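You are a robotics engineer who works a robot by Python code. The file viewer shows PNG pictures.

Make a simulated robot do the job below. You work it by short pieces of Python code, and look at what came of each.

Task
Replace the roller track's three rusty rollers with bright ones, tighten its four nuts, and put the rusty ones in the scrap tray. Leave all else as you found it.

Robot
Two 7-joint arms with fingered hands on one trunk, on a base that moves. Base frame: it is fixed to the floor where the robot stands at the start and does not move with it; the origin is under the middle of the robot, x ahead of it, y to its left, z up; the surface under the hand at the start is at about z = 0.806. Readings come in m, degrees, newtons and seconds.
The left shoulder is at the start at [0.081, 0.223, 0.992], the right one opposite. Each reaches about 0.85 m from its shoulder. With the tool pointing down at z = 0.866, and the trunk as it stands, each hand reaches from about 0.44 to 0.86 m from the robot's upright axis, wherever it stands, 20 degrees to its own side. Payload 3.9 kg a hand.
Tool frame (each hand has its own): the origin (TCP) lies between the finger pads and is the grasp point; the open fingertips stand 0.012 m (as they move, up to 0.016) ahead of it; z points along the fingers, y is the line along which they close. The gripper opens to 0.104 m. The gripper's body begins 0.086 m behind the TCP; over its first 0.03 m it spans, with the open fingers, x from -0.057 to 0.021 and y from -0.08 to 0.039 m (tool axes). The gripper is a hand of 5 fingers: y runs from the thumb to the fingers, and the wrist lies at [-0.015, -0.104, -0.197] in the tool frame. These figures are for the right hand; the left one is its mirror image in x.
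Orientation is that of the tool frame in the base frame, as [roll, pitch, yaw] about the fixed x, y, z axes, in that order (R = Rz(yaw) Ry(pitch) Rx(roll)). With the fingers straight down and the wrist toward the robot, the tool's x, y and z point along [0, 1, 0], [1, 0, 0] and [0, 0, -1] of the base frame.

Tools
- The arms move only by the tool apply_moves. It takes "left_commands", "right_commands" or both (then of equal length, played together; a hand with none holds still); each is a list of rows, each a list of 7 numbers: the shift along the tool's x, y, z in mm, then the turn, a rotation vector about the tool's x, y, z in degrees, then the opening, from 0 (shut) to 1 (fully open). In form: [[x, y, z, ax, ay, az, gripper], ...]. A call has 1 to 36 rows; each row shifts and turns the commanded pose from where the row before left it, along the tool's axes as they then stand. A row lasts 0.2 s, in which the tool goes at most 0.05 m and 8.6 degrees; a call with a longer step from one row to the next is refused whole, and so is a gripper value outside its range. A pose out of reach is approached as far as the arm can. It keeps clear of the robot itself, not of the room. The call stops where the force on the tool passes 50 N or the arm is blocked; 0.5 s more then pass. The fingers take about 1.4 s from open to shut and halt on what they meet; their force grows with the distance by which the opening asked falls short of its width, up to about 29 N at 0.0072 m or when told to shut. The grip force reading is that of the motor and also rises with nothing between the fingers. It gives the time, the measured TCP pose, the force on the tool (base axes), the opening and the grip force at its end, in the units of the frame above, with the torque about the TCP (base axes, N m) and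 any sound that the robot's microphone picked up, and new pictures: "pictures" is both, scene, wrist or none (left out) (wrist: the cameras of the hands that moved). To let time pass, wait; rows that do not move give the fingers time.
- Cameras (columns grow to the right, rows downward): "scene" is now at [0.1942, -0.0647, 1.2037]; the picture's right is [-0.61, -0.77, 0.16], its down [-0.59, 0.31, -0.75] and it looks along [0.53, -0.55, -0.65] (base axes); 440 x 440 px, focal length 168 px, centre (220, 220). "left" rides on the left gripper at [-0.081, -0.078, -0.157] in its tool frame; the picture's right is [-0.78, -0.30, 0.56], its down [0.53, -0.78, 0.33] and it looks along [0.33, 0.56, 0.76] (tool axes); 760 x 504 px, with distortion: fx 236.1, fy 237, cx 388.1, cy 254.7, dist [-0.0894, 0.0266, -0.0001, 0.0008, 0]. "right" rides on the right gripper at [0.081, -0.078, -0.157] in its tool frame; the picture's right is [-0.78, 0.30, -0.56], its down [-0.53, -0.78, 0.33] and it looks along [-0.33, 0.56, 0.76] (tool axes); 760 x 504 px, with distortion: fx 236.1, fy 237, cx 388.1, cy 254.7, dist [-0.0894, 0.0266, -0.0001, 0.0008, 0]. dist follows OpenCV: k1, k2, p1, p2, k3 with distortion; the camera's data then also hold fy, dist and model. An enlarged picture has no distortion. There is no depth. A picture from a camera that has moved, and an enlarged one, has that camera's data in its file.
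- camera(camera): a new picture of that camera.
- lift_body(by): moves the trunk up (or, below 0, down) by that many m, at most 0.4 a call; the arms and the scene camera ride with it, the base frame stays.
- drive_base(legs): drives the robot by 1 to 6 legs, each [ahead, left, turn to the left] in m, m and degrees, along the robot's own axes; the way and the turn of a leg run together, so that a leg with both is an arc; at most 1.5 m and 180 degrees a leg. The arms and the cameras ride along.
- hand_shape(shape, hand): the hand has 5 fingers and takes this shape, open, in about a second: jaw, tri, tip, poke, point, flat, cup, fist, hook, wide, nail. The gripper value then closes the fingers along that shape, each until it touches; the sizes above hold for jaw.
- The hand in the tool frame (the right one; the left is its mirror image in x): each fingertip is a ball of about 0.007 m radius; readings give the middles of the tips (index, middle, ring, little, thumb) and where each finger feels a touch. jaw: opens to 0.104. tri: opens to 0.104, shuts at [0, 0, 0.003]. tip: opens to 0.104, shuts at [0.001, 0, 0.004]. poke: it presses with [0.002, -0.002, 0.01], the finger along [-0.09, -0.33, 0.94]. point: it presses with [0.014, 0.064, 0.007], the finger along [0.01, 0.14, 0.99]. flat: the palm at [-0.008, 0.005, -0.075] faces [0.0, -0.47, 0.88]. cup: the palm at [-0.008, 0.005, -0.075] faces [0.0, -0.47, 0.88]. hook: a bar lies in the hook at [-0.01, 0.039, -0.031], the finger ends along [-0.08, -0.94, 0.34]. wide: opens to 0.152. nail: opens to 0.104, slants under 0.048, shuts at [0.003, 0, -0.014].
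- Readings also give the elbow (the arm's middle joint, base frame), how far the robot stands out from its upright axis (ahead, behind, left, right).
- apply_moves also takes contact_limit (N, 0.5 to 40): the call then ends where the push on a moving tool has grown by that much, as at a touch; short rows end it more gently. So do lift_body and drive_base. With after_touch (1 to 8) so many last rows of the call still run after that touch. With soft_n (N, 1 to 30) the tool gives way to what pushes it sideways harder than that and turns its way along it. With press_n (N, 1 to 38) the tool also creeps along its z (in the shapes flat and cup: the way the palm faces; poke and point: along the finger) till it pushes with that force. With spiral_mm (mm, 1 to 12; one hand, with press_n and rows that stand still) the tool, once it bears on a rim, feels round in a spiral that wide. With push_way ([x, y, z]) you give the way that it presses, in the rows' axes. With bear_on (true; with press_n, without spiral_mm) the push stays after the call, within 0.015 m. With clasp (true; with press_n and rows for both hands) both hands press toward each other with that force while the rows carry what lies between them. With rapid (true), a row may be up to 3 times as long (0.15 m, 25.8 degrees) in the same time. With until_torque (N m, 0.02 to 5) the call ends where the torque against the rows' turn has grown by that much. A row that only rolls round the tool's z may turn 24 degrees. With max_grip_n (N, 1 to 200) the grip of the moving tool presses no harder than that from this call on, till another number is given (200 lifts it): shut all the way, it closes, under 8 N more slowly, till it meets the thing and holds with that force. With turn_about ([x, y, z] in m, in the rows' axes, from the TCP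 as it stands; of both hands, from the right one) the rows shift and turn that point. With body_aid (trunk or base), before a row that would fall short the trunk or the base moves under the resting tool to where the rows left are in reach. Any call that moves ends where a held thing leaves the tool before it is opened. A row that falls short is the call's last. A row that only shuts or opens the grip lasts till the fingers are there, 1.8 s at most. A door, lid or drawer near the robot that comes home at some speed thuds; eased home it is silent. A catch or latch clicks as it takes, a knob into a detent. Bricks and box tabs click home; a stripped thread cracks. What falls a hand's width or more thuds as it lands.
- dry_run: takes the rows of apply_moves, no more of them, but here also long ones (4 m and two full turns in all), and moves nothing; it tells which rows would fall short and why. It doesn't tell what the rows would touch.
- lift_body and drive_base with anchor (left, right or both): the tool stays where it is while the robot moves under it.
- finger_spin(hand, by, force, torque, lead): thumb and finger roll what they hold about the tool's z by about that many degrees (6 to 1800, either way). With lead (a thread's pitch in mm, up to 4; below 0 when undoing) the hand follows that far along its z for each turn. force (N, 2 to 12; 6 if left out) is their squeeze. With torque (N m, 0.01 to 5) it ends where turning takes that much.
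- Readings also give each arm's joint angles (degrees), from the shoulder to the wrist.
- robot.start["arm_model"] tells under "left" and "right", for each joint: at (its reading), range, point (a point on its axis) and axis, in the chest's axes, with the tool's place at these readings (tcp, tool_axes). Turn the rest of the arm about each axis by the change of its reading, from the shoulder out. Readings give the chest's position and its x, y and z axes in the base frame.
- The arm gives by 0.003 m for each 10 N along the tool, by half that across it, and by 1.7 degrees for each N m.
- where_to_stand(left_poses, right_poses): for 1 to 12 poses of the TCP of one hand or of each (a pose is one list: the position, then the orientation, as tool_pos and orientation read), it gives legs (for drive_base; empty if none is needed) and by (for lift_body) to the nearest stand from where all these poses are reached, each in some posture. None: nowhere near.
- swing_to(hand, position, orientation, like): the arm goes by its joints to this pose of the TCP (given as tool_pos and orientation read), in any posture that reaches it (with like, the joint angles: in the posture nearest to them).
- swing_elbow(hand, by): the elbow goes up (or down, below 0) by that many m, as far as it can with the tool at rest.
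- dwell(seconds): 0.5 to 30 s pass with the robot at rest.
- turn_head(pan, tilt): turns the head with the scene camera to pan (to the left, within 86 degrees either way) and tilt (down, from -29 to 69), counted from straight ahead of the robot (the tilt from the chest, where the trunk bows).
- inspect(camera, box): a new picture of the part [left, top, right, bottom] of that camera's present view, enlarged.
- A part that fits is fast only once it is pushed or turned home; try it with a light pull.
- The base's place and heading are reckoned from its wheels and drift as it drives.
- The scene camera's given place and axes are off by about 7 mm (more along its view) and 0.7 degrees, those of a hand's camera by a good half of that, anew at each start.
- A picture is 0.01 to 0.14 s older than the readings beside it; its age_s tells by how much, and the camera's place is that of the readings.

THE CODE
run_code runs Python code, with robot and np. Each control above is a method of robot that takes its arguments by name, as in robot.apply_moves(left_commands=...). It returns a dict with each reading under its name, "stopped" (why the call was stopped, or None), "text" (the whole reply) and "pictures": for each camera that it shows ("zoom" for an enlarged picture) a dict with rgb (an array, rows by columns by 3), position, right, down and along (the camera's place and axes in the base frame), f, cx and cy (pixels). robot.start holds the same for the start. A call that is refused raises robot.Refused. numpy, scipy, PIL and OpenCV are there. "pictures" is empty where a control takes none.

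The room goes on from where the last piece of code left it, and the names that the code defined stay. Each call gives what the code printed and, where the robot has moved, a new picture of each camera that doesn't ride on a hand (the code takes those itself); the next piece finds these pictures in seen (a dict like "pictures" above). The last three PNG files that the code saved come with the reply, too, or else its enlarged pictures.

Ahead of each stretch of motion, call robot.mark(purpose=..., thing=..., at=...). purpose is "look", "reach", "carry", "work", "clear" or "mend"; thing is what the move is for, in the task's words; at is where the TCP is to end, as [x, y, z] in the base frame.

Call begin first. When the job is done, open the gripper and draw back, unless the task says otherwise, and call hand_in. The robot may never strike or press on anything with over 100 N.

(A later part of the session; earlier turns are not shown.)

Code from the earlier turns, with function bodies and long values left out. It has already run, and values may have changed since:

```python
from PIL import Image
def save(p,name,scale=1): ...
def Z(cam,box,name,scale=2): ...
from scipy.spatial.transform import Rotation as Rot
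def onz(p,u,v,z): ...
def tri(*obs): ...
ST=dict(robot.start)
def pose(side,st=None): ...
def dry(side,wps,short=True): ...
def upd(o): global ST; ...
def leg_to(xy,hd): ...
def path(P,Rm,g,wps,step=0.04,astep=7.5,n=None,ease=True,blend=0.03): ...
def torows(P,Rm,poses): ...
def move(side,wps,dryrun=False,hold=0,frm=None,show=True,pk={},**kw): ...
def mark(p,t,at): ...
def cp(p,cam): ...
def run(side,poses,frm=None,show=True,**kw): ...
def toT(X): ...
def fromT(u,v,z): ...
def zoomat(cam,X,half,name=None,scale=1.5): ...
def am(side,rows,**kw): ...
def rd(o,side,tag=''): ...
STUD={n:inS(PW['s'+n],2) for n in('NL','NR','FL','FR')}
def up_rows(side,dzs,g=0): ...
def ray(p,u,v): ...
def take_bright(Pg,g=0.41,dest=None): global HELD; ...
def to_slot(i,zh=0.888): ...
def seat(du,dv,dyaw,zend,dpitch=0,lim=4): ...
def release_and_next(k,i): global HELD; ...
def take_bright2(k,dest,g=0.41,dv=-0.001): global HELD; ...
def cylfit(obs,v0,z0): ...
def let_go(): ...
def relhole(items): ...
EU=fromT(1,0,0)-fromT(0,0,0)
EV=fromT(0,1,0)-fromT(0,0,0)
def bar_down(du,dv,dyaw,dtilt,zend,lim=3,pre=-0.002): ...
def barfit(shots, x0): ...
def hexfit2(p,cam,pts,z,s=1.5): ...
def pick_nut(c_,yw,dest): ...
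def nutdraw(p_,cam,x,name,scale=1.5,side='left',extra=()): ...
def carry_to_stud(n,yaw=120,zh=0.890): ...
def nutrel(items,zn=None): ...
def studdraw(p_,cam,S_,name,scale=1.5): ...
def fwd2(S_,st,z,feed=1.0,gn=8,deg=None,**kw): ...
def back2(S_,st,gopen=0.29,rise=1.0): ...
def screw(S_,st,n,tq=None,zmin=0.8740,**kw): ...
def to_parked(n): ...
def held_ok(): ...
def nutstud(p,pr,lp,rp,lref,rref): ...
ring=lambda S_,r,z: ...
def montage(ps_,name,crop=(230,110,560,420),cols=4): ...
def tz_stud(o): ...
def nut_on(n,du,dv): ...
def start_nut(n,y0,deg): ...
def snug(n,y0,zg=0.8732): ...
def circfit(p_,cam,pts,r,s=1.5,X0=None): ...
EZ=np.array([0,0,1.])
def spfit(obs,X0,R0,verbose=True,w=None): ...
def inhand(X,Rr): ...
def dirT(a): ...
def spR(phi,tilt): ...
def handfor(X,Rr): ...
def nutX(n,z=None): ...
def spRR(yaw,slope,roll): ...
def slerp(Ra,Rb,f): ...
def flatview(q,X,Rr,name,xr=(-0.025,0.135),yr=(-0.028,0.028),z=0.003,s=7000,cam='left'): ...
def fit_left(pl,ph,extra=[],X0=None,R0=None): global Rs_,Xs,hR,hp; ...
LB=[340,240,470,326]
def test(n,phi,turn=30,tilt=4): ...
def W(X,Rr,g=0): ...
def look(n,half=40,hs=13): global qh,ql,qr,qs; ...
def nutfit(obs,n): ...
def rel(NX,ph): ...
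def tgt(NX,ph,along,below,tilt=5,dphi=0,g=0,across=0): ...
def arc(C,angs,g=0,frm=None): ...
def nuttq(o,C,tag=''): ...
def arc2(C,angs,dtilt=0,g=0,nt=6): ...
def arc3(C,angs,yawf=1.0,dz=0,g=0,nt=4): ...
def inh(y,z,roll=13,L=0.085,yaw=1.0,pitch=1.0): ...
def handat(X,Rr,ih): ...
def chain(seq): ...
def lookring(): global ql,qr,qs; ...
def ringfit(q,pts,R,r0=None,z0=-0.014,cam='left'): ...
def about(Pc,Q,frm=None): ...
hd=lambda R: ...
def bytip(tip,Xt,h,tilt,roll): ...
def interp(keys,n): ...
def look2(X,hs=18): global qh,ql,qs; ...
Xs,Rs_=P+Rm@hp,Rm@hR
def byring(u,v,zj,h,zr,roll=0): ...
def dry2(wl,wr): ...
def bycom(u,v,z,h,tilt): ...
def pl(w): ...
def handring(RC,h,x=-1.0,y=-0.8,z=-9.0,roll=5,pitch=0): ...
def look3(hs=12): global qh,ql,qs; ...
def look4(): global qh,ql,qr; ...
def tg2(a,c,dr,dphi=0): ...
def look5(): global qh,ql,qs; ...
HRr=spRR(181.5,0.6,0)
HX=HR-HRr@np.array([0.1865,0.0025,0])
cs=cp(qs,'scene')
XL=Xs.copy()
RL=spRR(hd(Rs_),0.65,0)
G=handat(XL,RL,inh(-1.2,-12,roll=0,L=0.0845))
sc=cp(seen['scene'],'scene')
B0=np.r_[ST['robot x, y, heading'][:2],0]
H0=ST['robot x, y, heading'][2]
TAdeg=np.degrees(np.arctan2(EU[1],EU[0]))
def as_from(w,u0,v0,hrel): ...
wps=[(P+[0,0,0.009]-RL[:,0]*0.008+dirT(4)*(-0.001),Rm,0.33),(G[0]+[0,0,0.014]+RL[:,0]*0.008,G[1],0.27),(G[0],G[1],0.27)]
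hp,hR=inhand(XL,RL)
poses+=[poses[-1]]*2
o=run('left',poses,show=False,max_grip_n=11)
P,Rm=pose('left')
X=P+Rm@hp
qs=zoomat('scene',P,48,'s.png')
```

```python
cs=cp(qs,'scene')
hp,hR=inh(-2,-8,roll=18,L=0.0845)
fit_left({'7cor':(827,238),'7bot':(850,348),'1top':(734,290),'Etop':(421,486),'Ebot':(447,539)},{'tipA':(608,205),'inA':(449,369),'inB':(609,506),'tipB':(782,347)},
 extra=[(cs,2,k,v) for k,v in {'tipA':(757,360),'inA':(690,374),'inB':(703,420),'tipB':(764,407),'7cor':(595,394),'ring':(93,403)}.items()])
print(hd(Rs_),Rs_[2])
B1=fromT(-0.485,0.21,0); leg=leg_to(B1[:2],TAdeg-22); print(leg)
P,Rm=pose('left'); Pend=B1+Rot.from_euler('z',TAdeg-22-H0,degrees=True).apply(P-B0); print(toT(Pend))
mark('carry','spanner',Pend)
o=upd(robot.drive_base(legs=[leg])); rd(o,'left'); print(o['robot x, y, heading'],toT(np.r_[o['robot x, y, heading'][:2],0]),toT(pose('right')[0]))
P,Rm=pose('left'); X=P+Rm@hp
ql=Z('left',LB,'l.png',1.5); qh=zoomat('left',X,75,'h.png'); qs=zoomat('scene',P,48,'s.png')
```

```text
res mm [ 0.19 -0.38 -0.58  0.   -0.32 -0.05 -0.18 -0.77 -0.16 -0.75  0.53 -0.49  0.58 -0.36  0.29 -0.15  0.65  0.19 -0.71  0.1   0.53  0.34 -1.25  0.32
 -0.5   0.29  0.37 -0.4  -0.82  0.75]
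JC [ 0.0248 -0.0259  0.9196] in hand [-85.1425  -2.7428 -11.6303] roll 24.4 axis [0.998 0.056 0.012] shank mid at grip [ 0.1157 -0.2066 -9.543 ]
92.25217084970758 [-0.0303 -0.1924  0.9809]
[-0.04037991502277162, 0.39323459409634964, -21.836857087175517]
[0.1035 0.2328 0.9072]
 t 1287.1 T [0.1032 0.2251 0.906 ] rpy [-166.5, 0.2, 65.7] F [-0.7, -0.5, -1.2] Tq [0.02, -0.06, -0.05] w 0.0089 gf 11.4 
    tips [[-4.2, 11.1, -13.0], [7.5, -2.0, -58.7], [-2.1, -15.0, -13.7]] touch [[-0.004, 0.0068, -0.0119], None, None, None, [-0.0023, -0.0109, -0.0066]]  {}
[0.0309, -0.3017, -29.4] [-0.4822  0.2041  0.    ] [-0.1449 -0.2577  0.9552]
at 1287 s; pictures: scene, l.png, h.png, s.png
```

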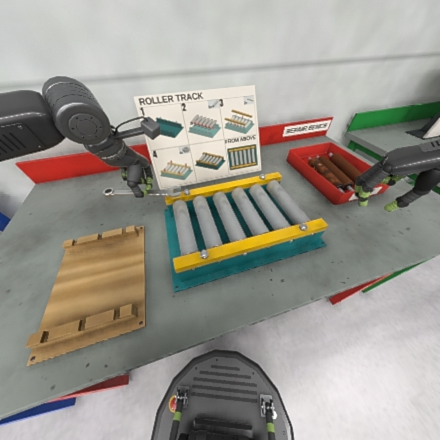

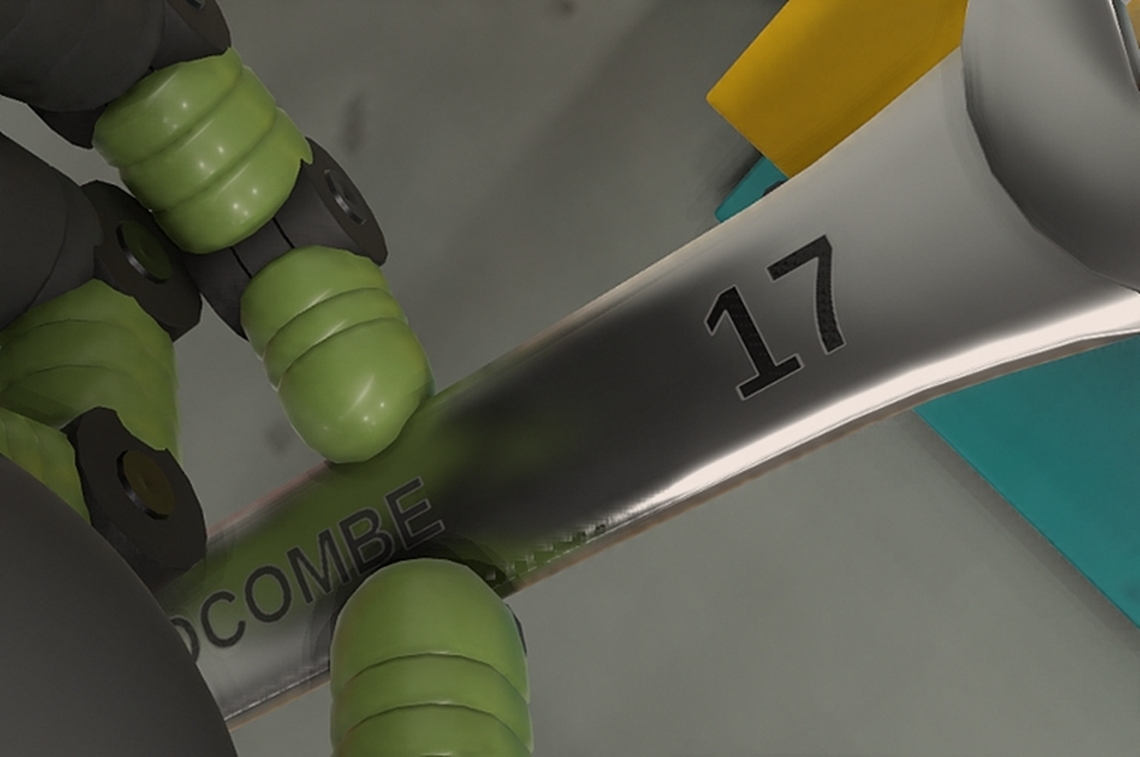

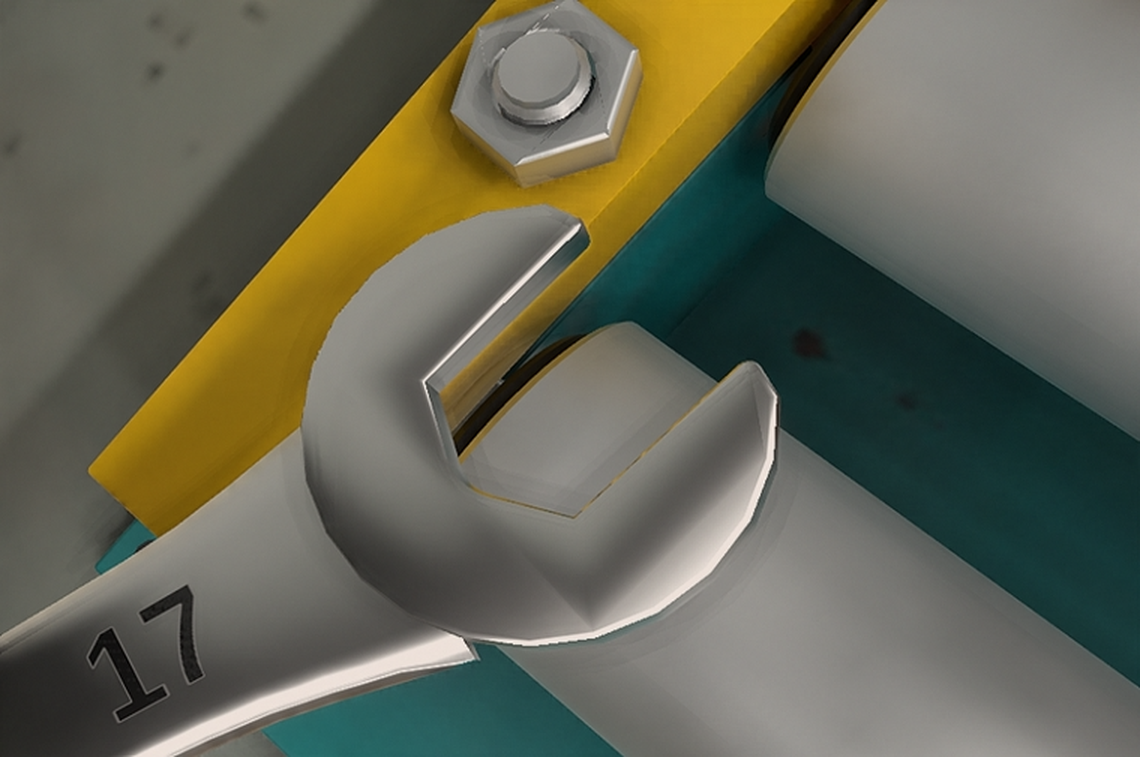

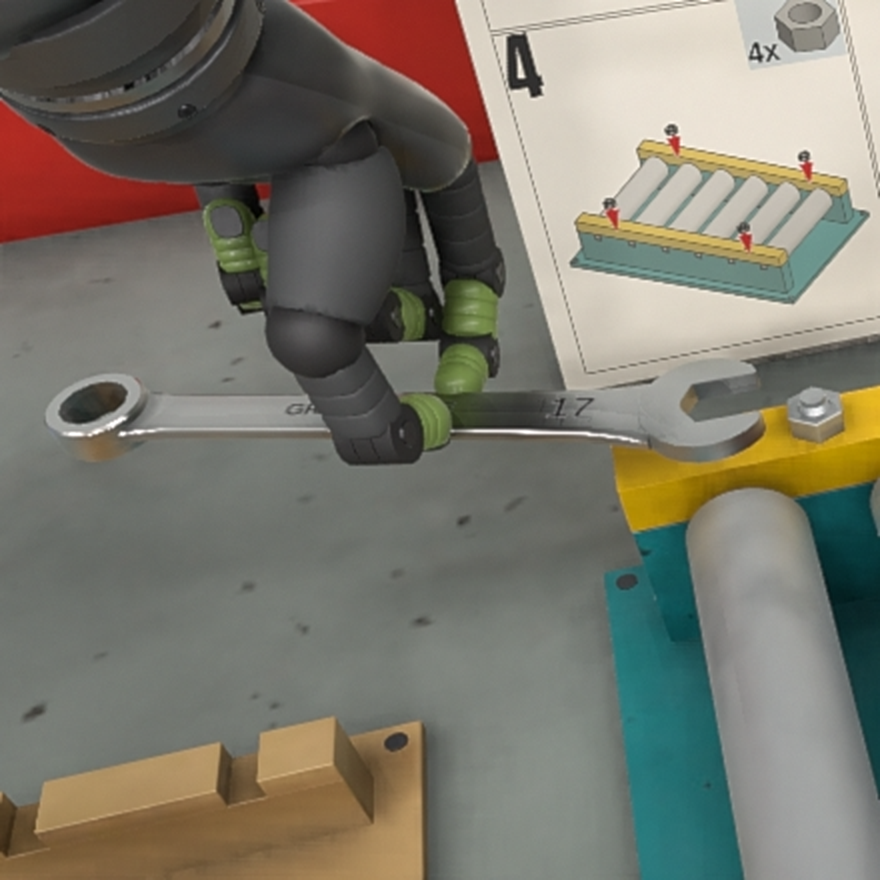

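```python
cs=cp(qs,'scene'); ch=cp(qh,'left')
NXc,ac=nutfit([(ch,1.5,[(478,29),(451,110),(517,165),(610,136),(638,51),None])],'FL')
print('scene stud top',toT(onz(cs,814/2,396/2,0.8893)))
fit_left({'7cor':(828,235),'7bot':(847,345),'1top':(733,286),'Etop':(420,476),'Ebot':(445,529)},{'tipA':(581,223),'inA':(422,382),'inB':(575,517),'tipB':(749,362)},
 extra=[(cs,2,k,v) for k,v in {'tipA':(756,372),'inA':(692,382),'7cor':(595,398),'ring':(93,402)}.items()])
print(hd(Rs_),Rs_[2])
s1=cp(seen['scene'],'scene')
print('sign foot',toT(onz(cs,567/2,388/2,0.805)),'sign top',tri((s1,134,96.5),(sc,128.7,88.7))[1],toT(tri((s1,134,96.5),(sc,128.7,88.7))[0]))
print('backboard foot',[toT(onz(s1,u,v,0.8)) for u,v in ((37,183),(110,169))],'rack far corners',[toT(onz(s1,u,v,0.806)) for u,v in ((144,226),(64,241))])
q=Z('scene',[0,100,180,260],'b.png',2.2)
```

```text
nut [0.1089 0.1157 0.886 ] ang 354.4 mod 54.4 r 9.68 rms 0.11
scene stud top [0.1102 0.1143 0.8893]
res mm [ 0.16 -0.43 -0.77 -0.06 -0.18 -0.12 -0.1  -0.7  -0.44 -0.61  0.51 -0.38  0.52 -0.38  0.3  -0.05  0.72  0.16 -0.67  0.02 -0.53  0.64 -0.3   0.21
 -0.59  0.55]
JC [0.0774 0.1452 0.9178] in hand [-84.0315  -4.5706 -10.6937] roll 15.5 axis [0.997 0.072 0.008] shank mid at grip [ 0.1676 -0.9242 -9.3469]
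69.53966901258018 [-0.0281 -0.0357  0.999 ]
sign foot [0.2559 0.2055 0.805 ] sign top [0.4, 0.4] [0.3801 0.1997 1.0681]
backboard foot [array([0.4662, 0.6817, 0.8   ]), array([0.4791, 0.4063, 0.8   ])] rack far corners [array([0.0876, 0.2656, 0.806 ]), array([0.1026, 0.4889, 0.806 ])]
at 1287 s; pictures: b.png
```

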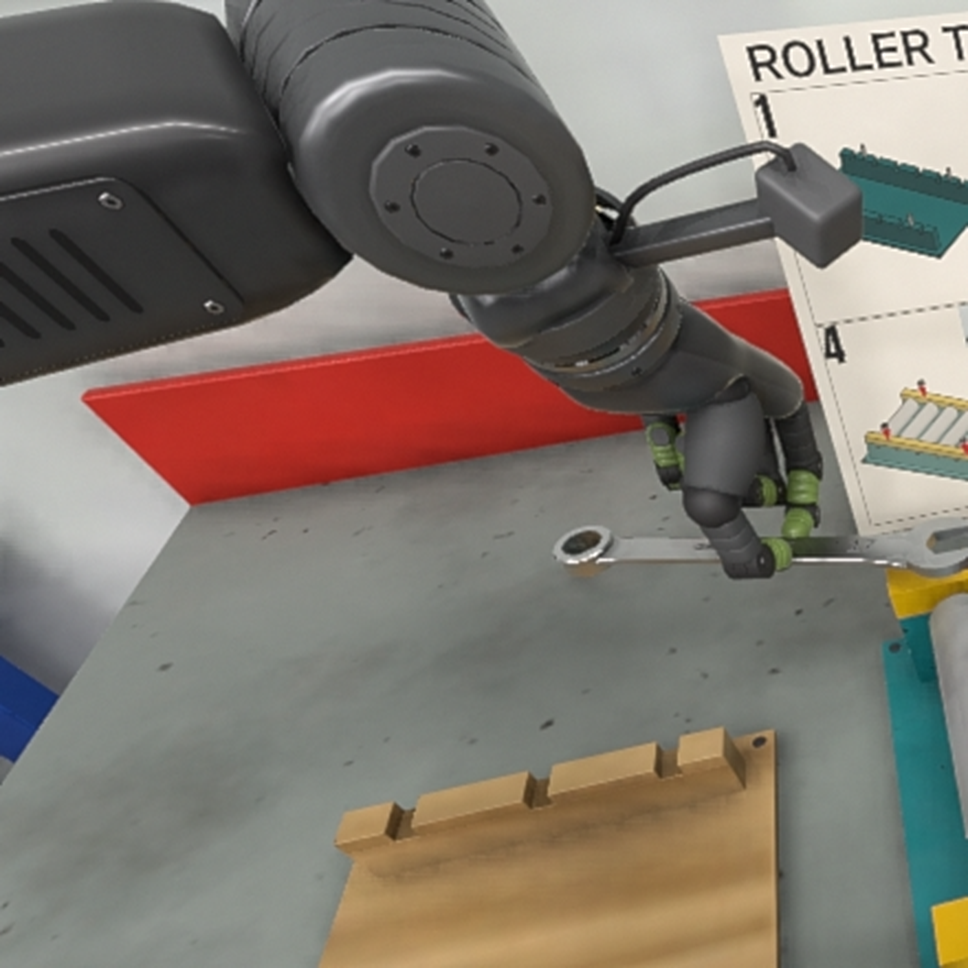

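```python
HR=fromT(0.1570,0.3625,0.805)
Rr=spRR(181.5,0.6,0); HC=HR-Rr@np.array([0.1015,0,0]); print('home CoM',toT(HC))
def bycom2(u,v,z,h,tilt,roll):
    Rr=spRR(h,tilt,roll); return W(fromT(u,v,z)-Rr@np.array([0.085,0.0025,0]),Rr)
hc=toT(HC)
wps=[bycom2(0.125,0.30,0.912,90,0,0),bycom2(0.19,0.355,0.888,135,0.5,0),bycom2(0.25,0.364,0.848,175,0.6,-4),bycom2(hc[0],hc[1],0.820,181.5,0.6,-10)]
wl=bycom2(hc[0],hc[1],0.803,181.5,0.6,-10)
print([toT(w[0]) for w in wps],Rot.from_matrix(wl[1]).as_euler('xyz',degrees=True))
poses=path(*pose('left'),0,wps,step=0.022,astep=7,blend=0.03)
t=robot.dry_run(left_commands=torows(*pose('left'),poses+[wl]))['text'].split('\n')[0]; print(len(poses),t)
if t.startswith('every'):
    mark('carry','spanner',wl[0])
    o=run('left',poses,show=False); rd(o,'left')
    P,Rm=pose('left'); X=P+Rm@hp
    ql=Z('left',LB,'l.png',1.5); qh=zoomat('left',X,75,'h.png'); qs=zoomat('scene',P+[0,0,0.03],48,'s.png')
```

```text
home CoM [0.2585 0.3652 0.8039]
[array([0.1234, 0.2992, 0.9027]), array([0.1894, 0.3534, 0.8787]), array([0.2506, 0.363 , 0.8386]), array([0.2591, 0.3652, 0.8106])] [-174.5888   -1.4511  177.819 ]
19 every row is in reach
 t 1291.3 T [0.261  0.3636 0.8108] rpy [-174.6, -1.5, 177.7] F [-0.9, -0.6, -1.3] Tq [0.0, -0.01, 0.02] w 0.0088 gf 11.5 
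    tips [[-4.2, 11.1, -13.0], [7.5, -2.0, -58.7], [-2.1, -15.0, -13.7]] touch [[-0.0042, 0.0069, -0.0119], None, None, None, [-0.0022, -0.0106, -0.0076]]  {}
at 1291 s; pictures: scene, l.png, h.png, s.png
```

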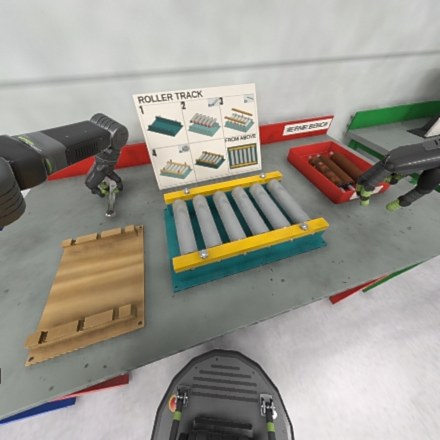

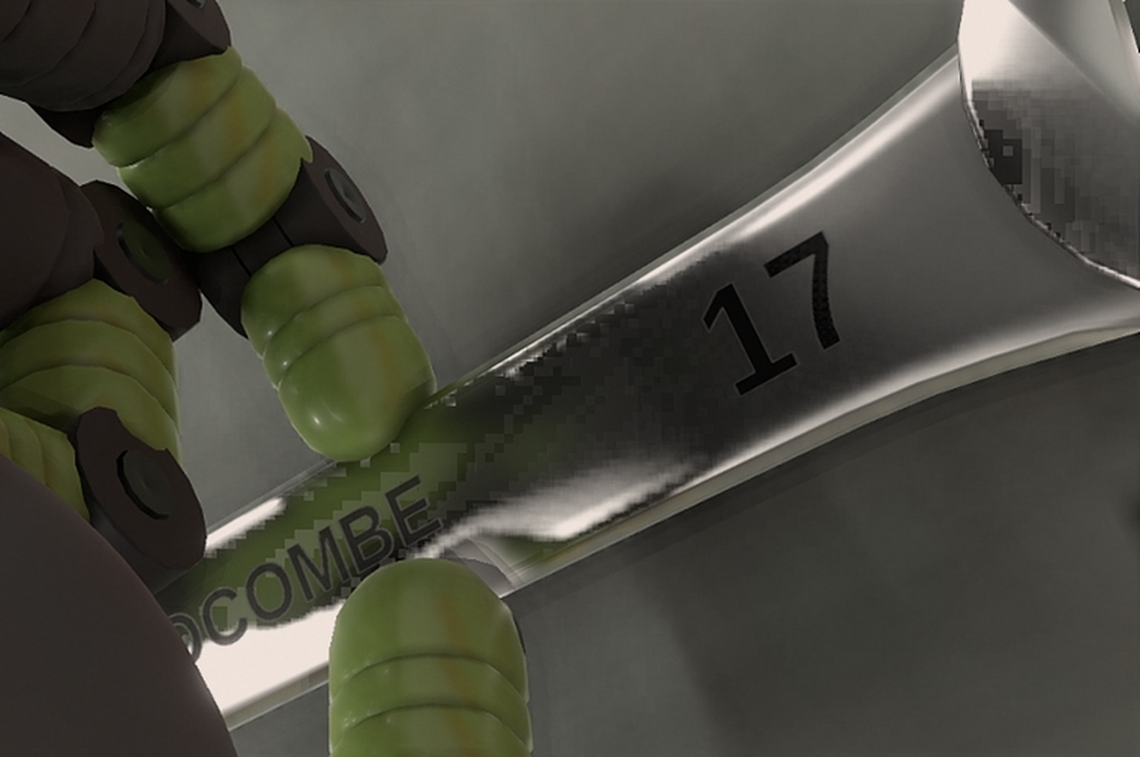

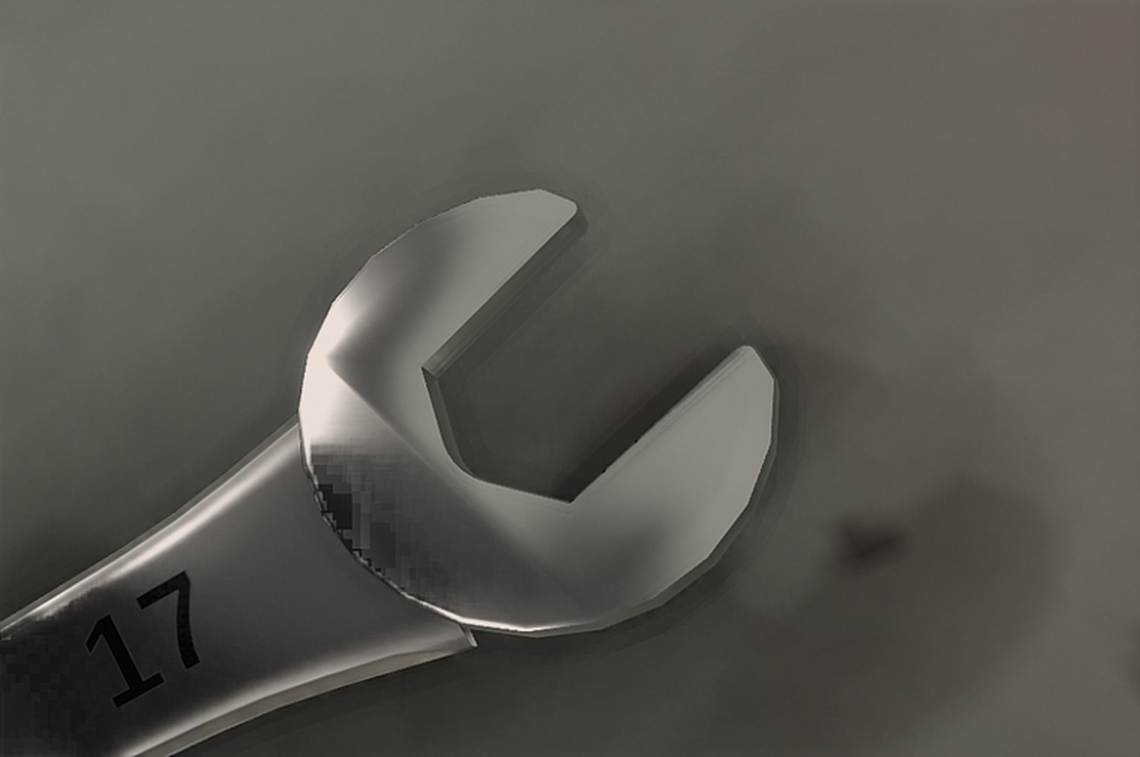

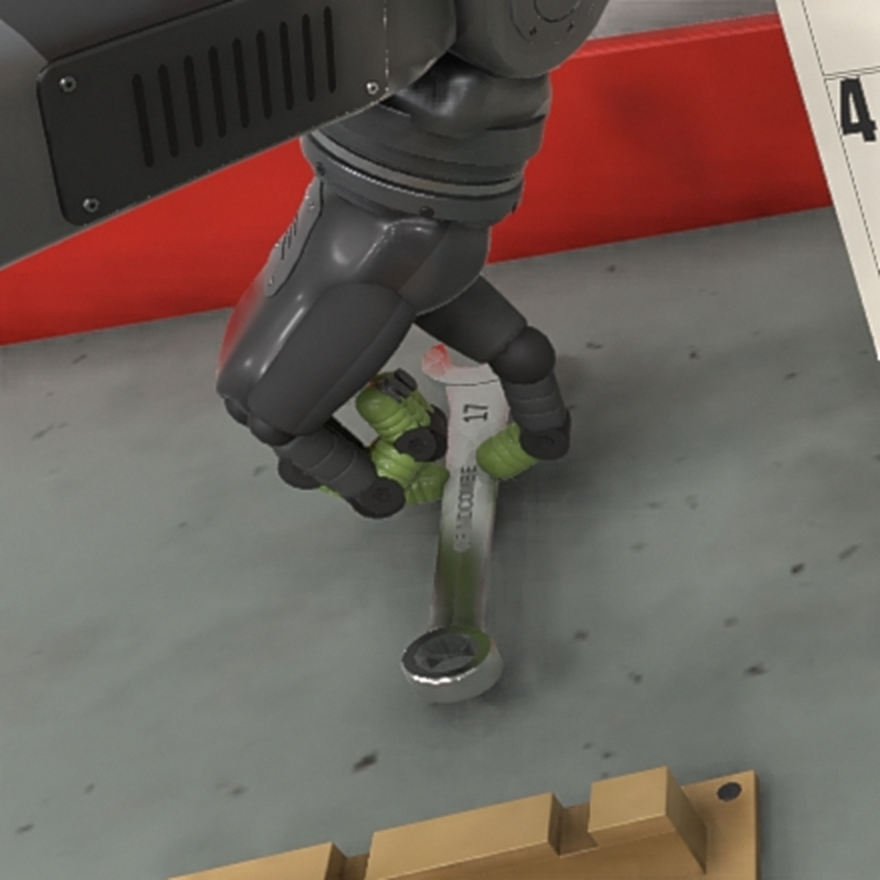

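```python
P,Rm=pose('left')
mark('carry','spanner',P-[0,0,0.015])
o=am('left',up_rows('left',[-3.5,-3.5,-3,-2,-1.5,-1.2,-1,-1,-1]),contact_limit=3); rd(o,'left','down')
P,Rm=pose('left')
qs=zoomat('scene',P+[0,0,0.01],26,'s.png'); ql=Z('left',LB,'l.png',1.5)
```

```text
down t 1293.7 T [0.259  0.3647 0.7958] rpy [-174.5, -1.5, 177.6] F [-0.1, 0.7, 0.3] Tq [-0.01, 0.0, 0.01] w 0.0092 gf 11.1 
    tips [[-4.4, 12.1, -12.0], [7.5, -2.0, -58.7], [-0.7, -14.4, -15.4]] touch [[-0.0039, 0.0076, -0.0125], None, None, None, [-0.0014, -0.0094, -0.0078]] stopped in row 9 (left hand): the force on the tool changed by as much as was asked; the c {}
at 1294 s; pictures: scene, s.png, l.png
```

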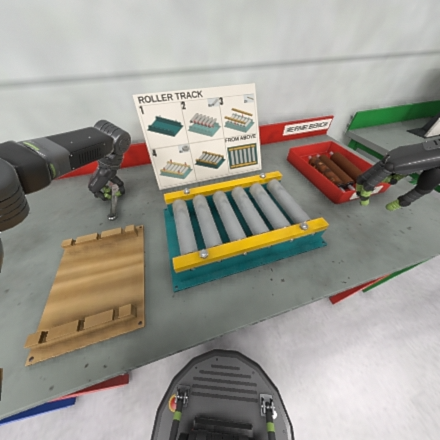

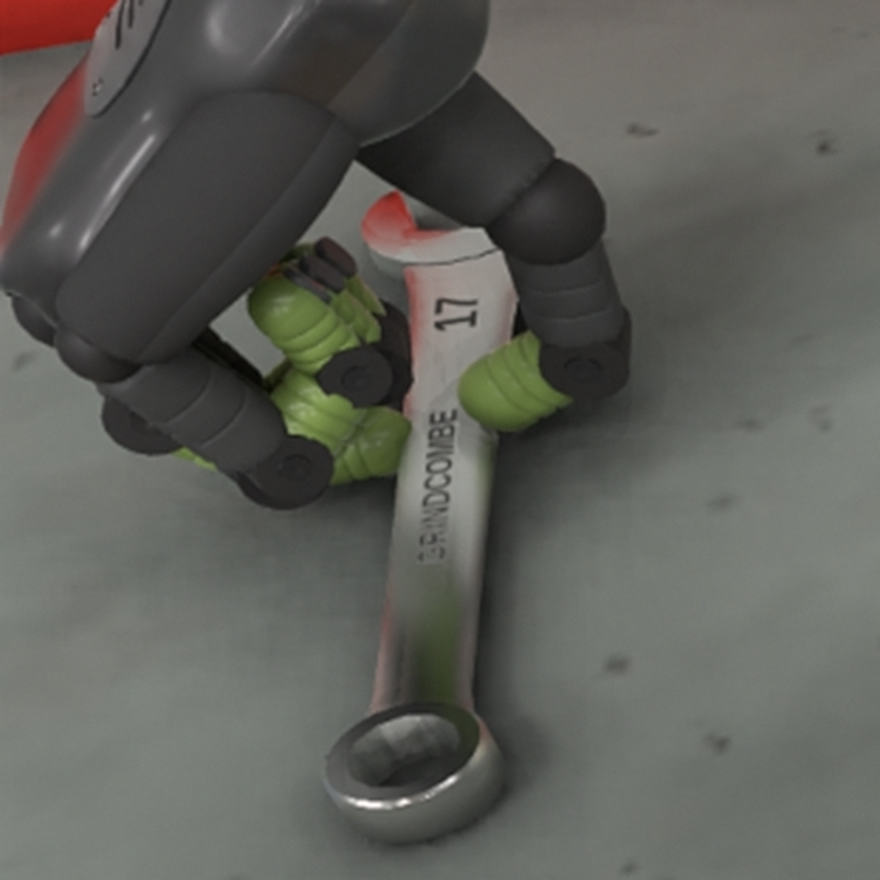

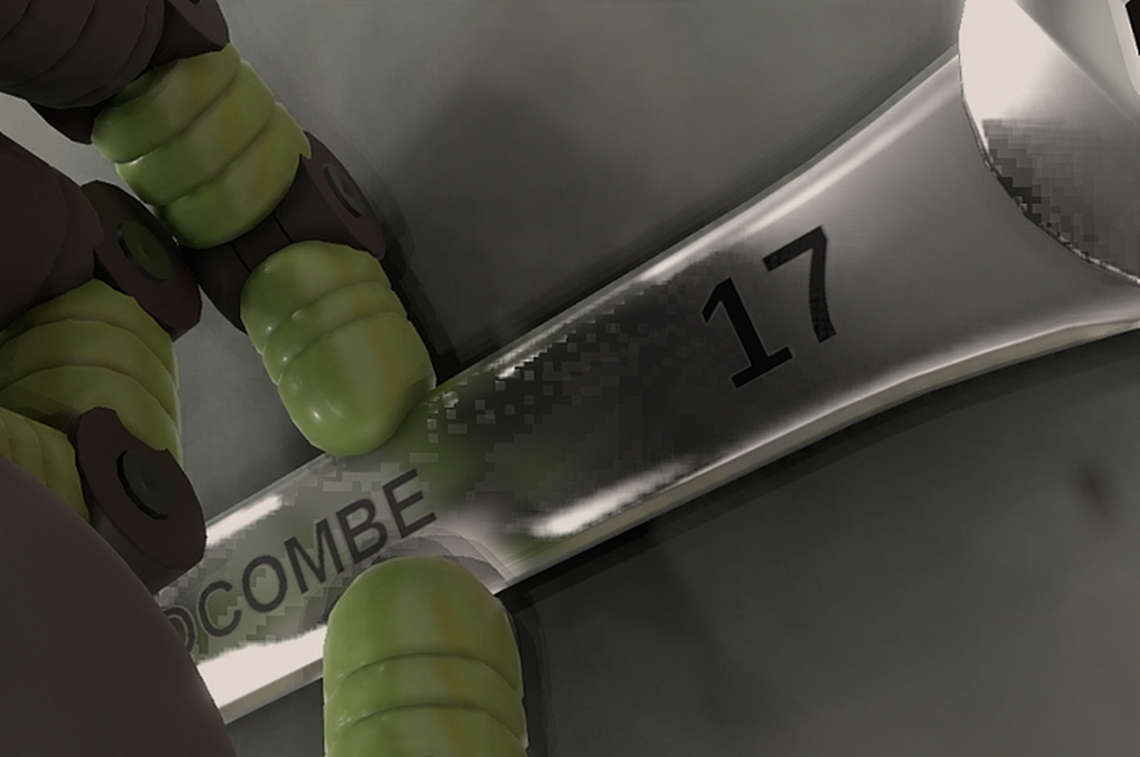

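```python
P,Rm=pose('left')
Pe=fromT(-0.02,0.44,0.97); Re=np.stack([dirT(95),dirT(5),-EZ],1)
mark('clear','spanner',Pe)
o=am('left',[[0,0,0,0,0,0,0.27]]); rd(o,'left','open')
wps=[(P+[0,0,0.035],Rm,0.3),(fromT(0.19,0.39,0.90),Rot.from_euler('z',-22,degrees=True).as_matrix()@Rm,0.6),(Pe,Re,1.0)]
print(dry('left',[w[:2] for w in wps]).split('\n')[0])
o=move('left',wps,show=False,pk=dict(step=0.03,astep=7.5,blend=0.02)); rd(o,'left')
qs=zoomat('scene',HC,30,'s.png'); q2=Z('scene',[150,160,340,300],'t.png',2.4); q3=Z('scene',[280,130,400,215],'tray.png',2)
```

```text
open t 1295.2 T [0.2592 0.3651 0.7956] rpy [-174.5, -1.4, 177.8] F [0.04, 0.06, 0.2] Tq [0.01, 0.02, 0.02] w 0.0287 gf 0.1 
    tips [[-1.7, 20.7, -14.1], [8.4, -3.0, -48.5], [-1.7, -21.9, -15.9]] touch None  {}
every row is in reach
 t 1299.0 T [-0.0197  0.4387  0.9717] rpy [179.8, 0.0, 87.1] F [0.1, 0.2, -0.3] Tq [-0.02, 0.0, 0.03] w 0.0982 gf 0.0 
    tips [[-0.1, 56.5, 3.4], [7.5, -2.7, -47.4], [0.4, -60.2, 0.7]] touch None  {}
at 1303 s; pictures: scene, s.png, t.png, tray.png
```

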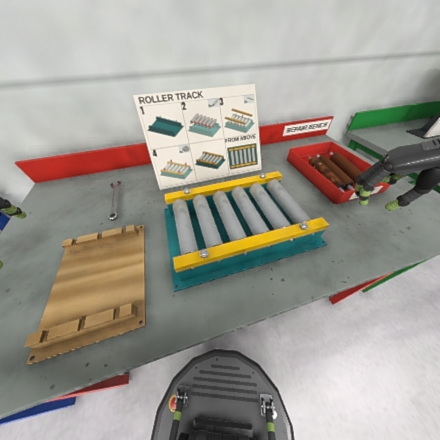

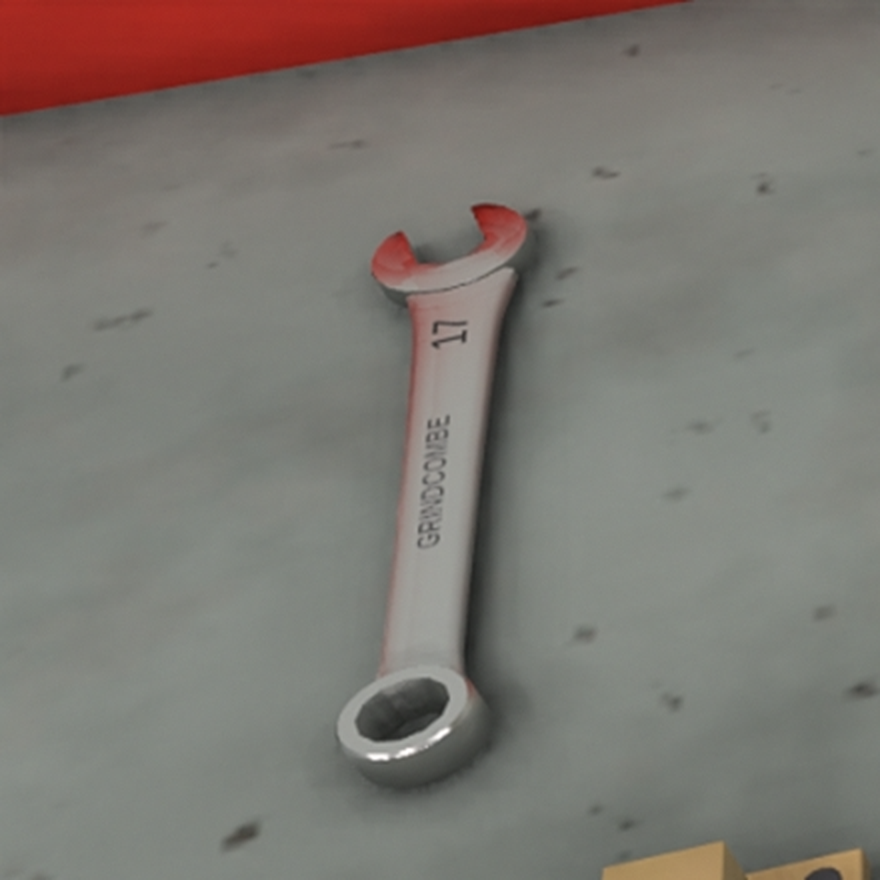

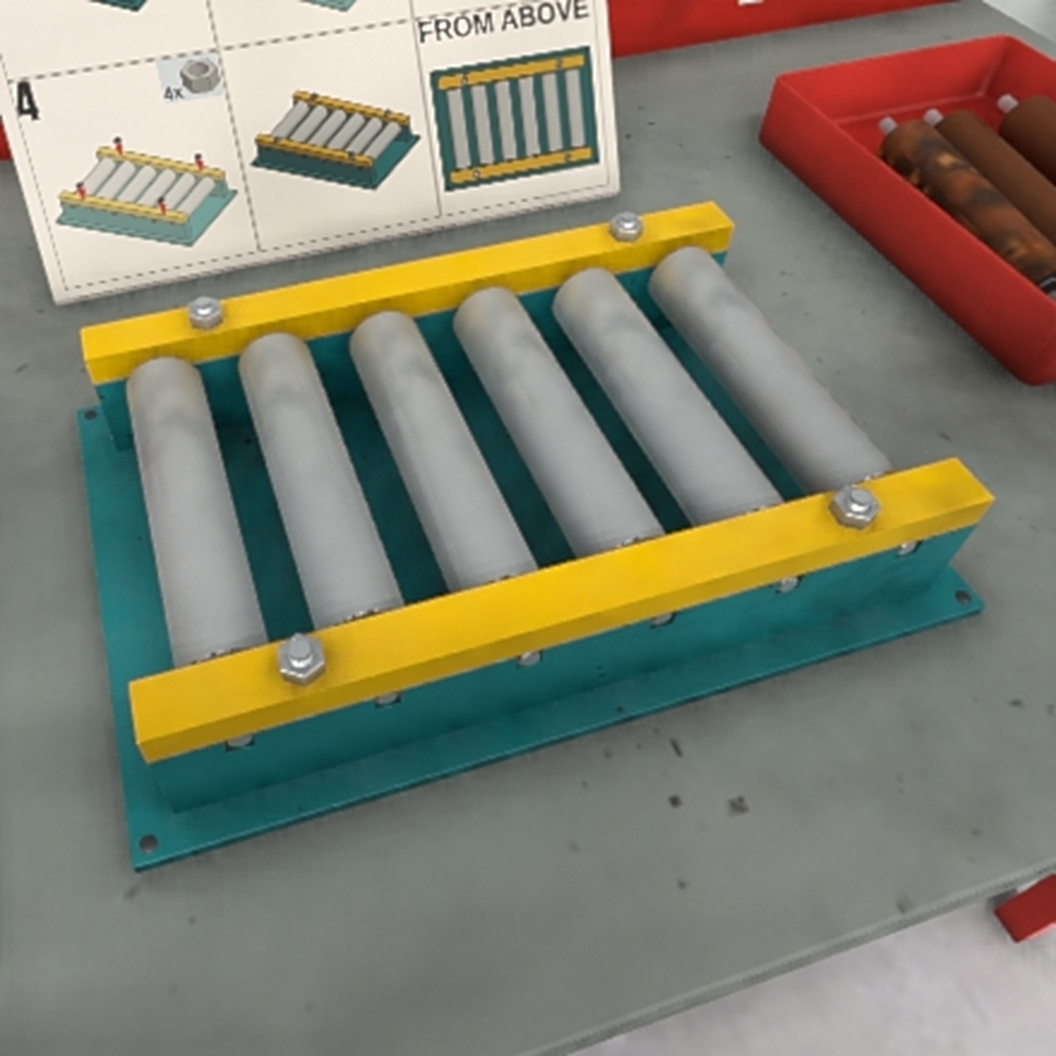

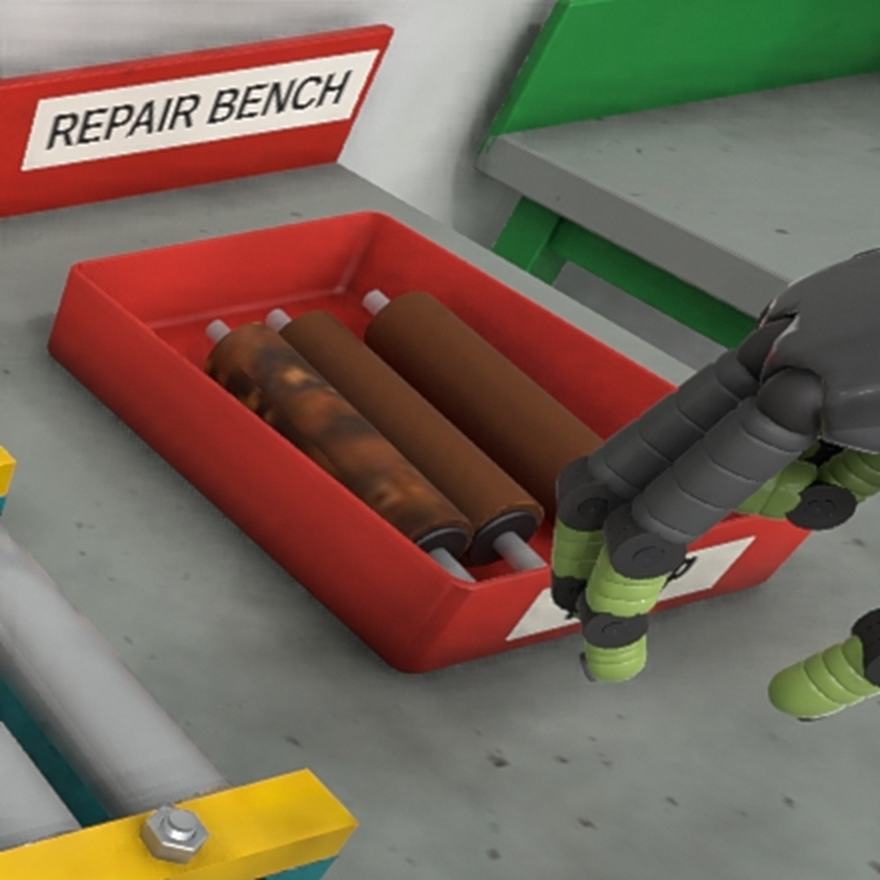

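```python
cs=cp(qs,'scene'); off=np.array([0,0.0085,0])
print('ring',toT(onz(cs,402/2,709/2,0.8103))+off,'tips',toT(onz(cs,403/2,231/2,0.8064))+off,toT(onz(cs,472/2,208/2,0.8064))+off)
PR,RR=pose('right'); Pe=fromT(-0.20,-0.32,0.99)
t=dry('right',[(Pe,RR)]).split('\n')[0]; print(t)
if t.startswith('every'):
    mark('clear','roller track',Pe)
    o=move('right',[(Pe,RR,1.0)],show=False); rd(o,'right')
print(list(robot.start['pictures']))
save(robot.start['pictures']['scene'],'start.png',2)
ims=[]
for n in ('FL','FR','NL','NR'):
    X=np.r_[STUD[n][:2],0.884]-EV*0.0085; ims.append(np.array(Image.fromarray(zoomat('scene',X,8)['rgb'])))
Image.fromarray(np.vstack([np.hstack(ims[:2]),np.hstack(ims[2:])])).save('nuts.png')
save(robot.start['pictures']['left'],'startl.png',1.5)
```

```text
ring [0.1583 0.369  0.8103] tips [0.3509 0.3886 0.8064] [0.3559 0.3716 0.8064]
every row is in reach
 t 1307.3 T [-0.2007 -0.3217  0.9912] rpy [179.9, -0.4, 125.2] F [-0.8, 0.3, -0.9] Tq [-0.06, 0.02, -0.02] w 0.097 gf 0.1 
    tips [[8.5, 55.1, 4.0], [-9.4, 58.2, 3.9], [-0.8, -57.7, 1.0]] touch None  {}
['scene', 'right', 'left']
at 1314 s; pictures: scene, start.png, nuts.png, startl.png
```

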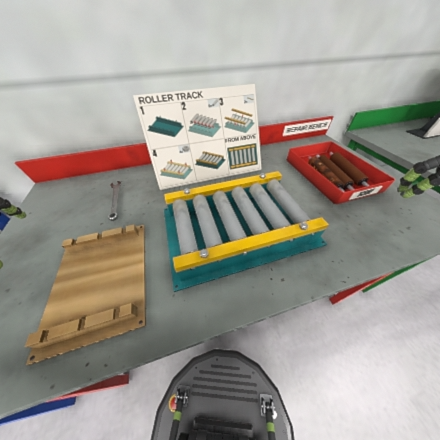

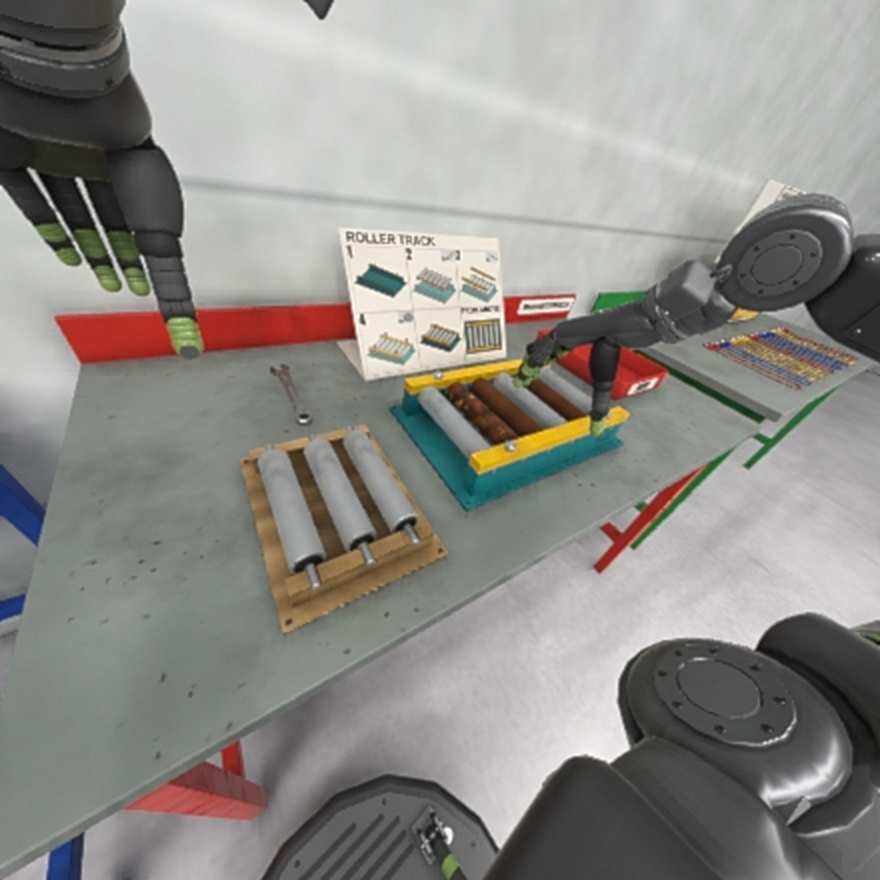

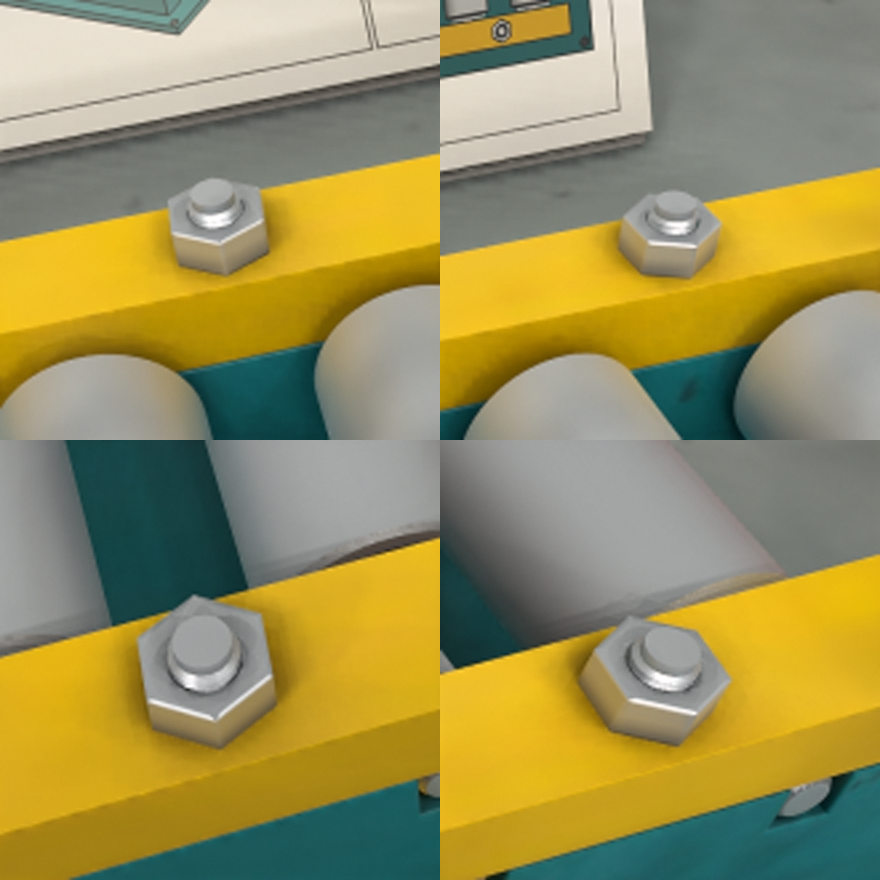

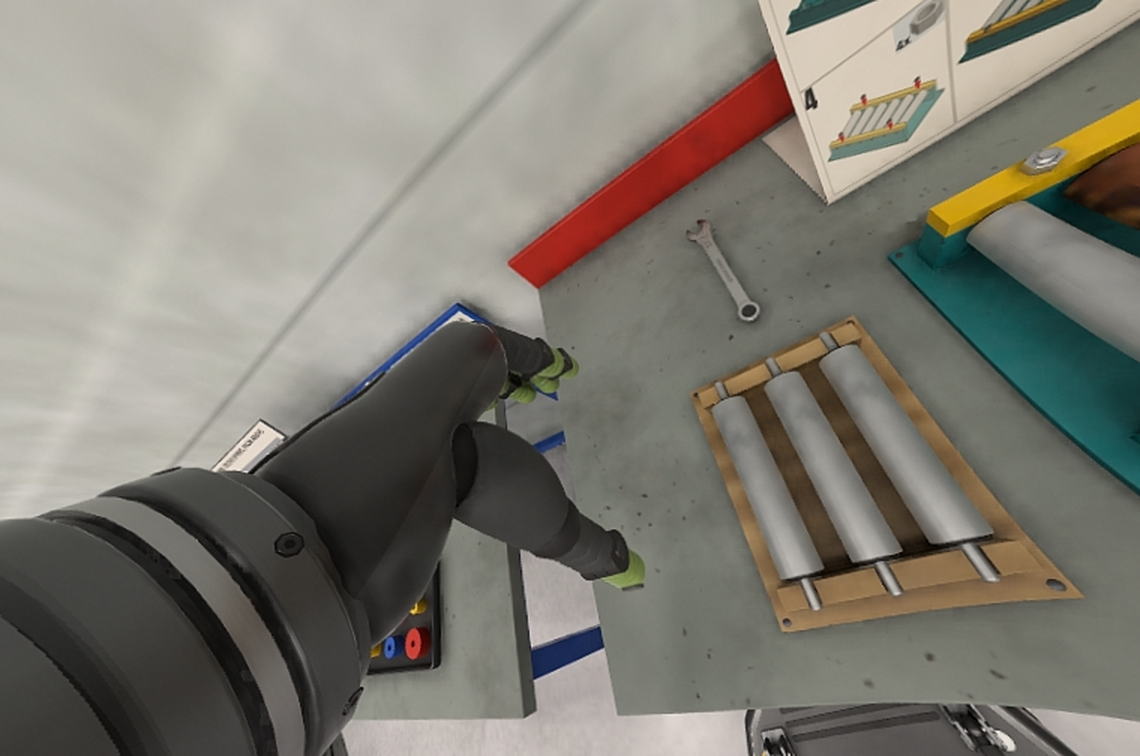

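```python
p=robot.start['pictures']['left']; im=Image.fromarray(p['rgb']).crop((440,135,520,225)).resize((800,900),Image.LANCZOS); im.save('sp0.png')
c0=cp(p,'left'); print('start ring',toT(onz(c0,749/1.5,311/1.5,0.8103)),'start head',toT(onz(c0,699/1.5,230/1.5,0.8064)))
```

```text
start ring [0.1567 0.3661 0.8103] start head [0.3374 0.3673 0.8064]
at 1314 s; pictures: sp0.png
```

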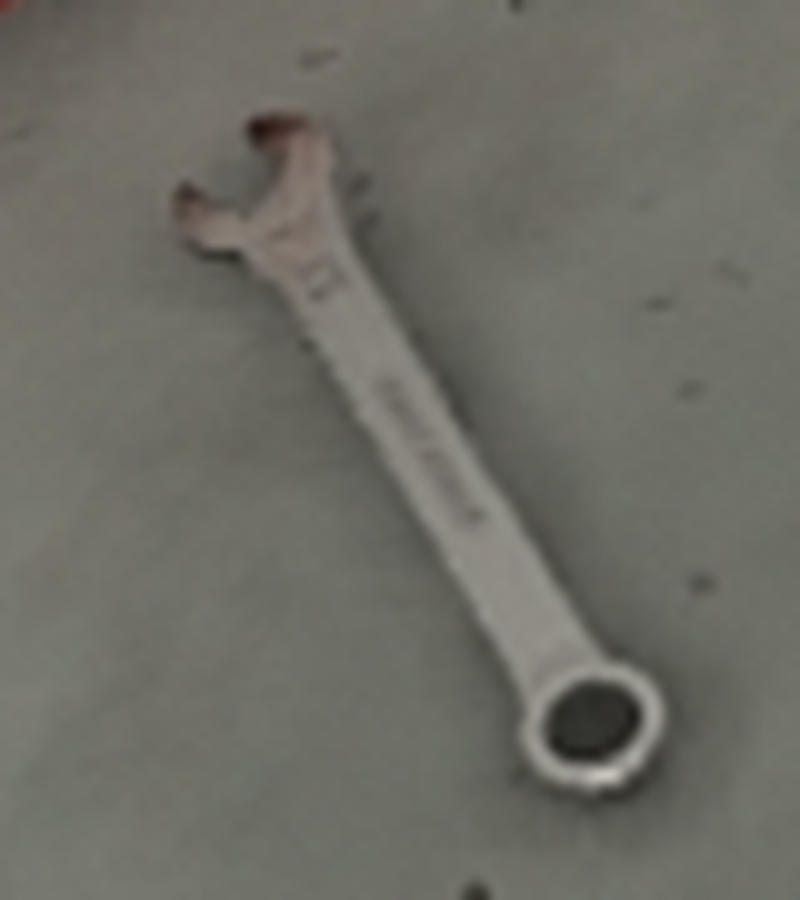

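Request:
hand_in()

```text
Handed in.
```

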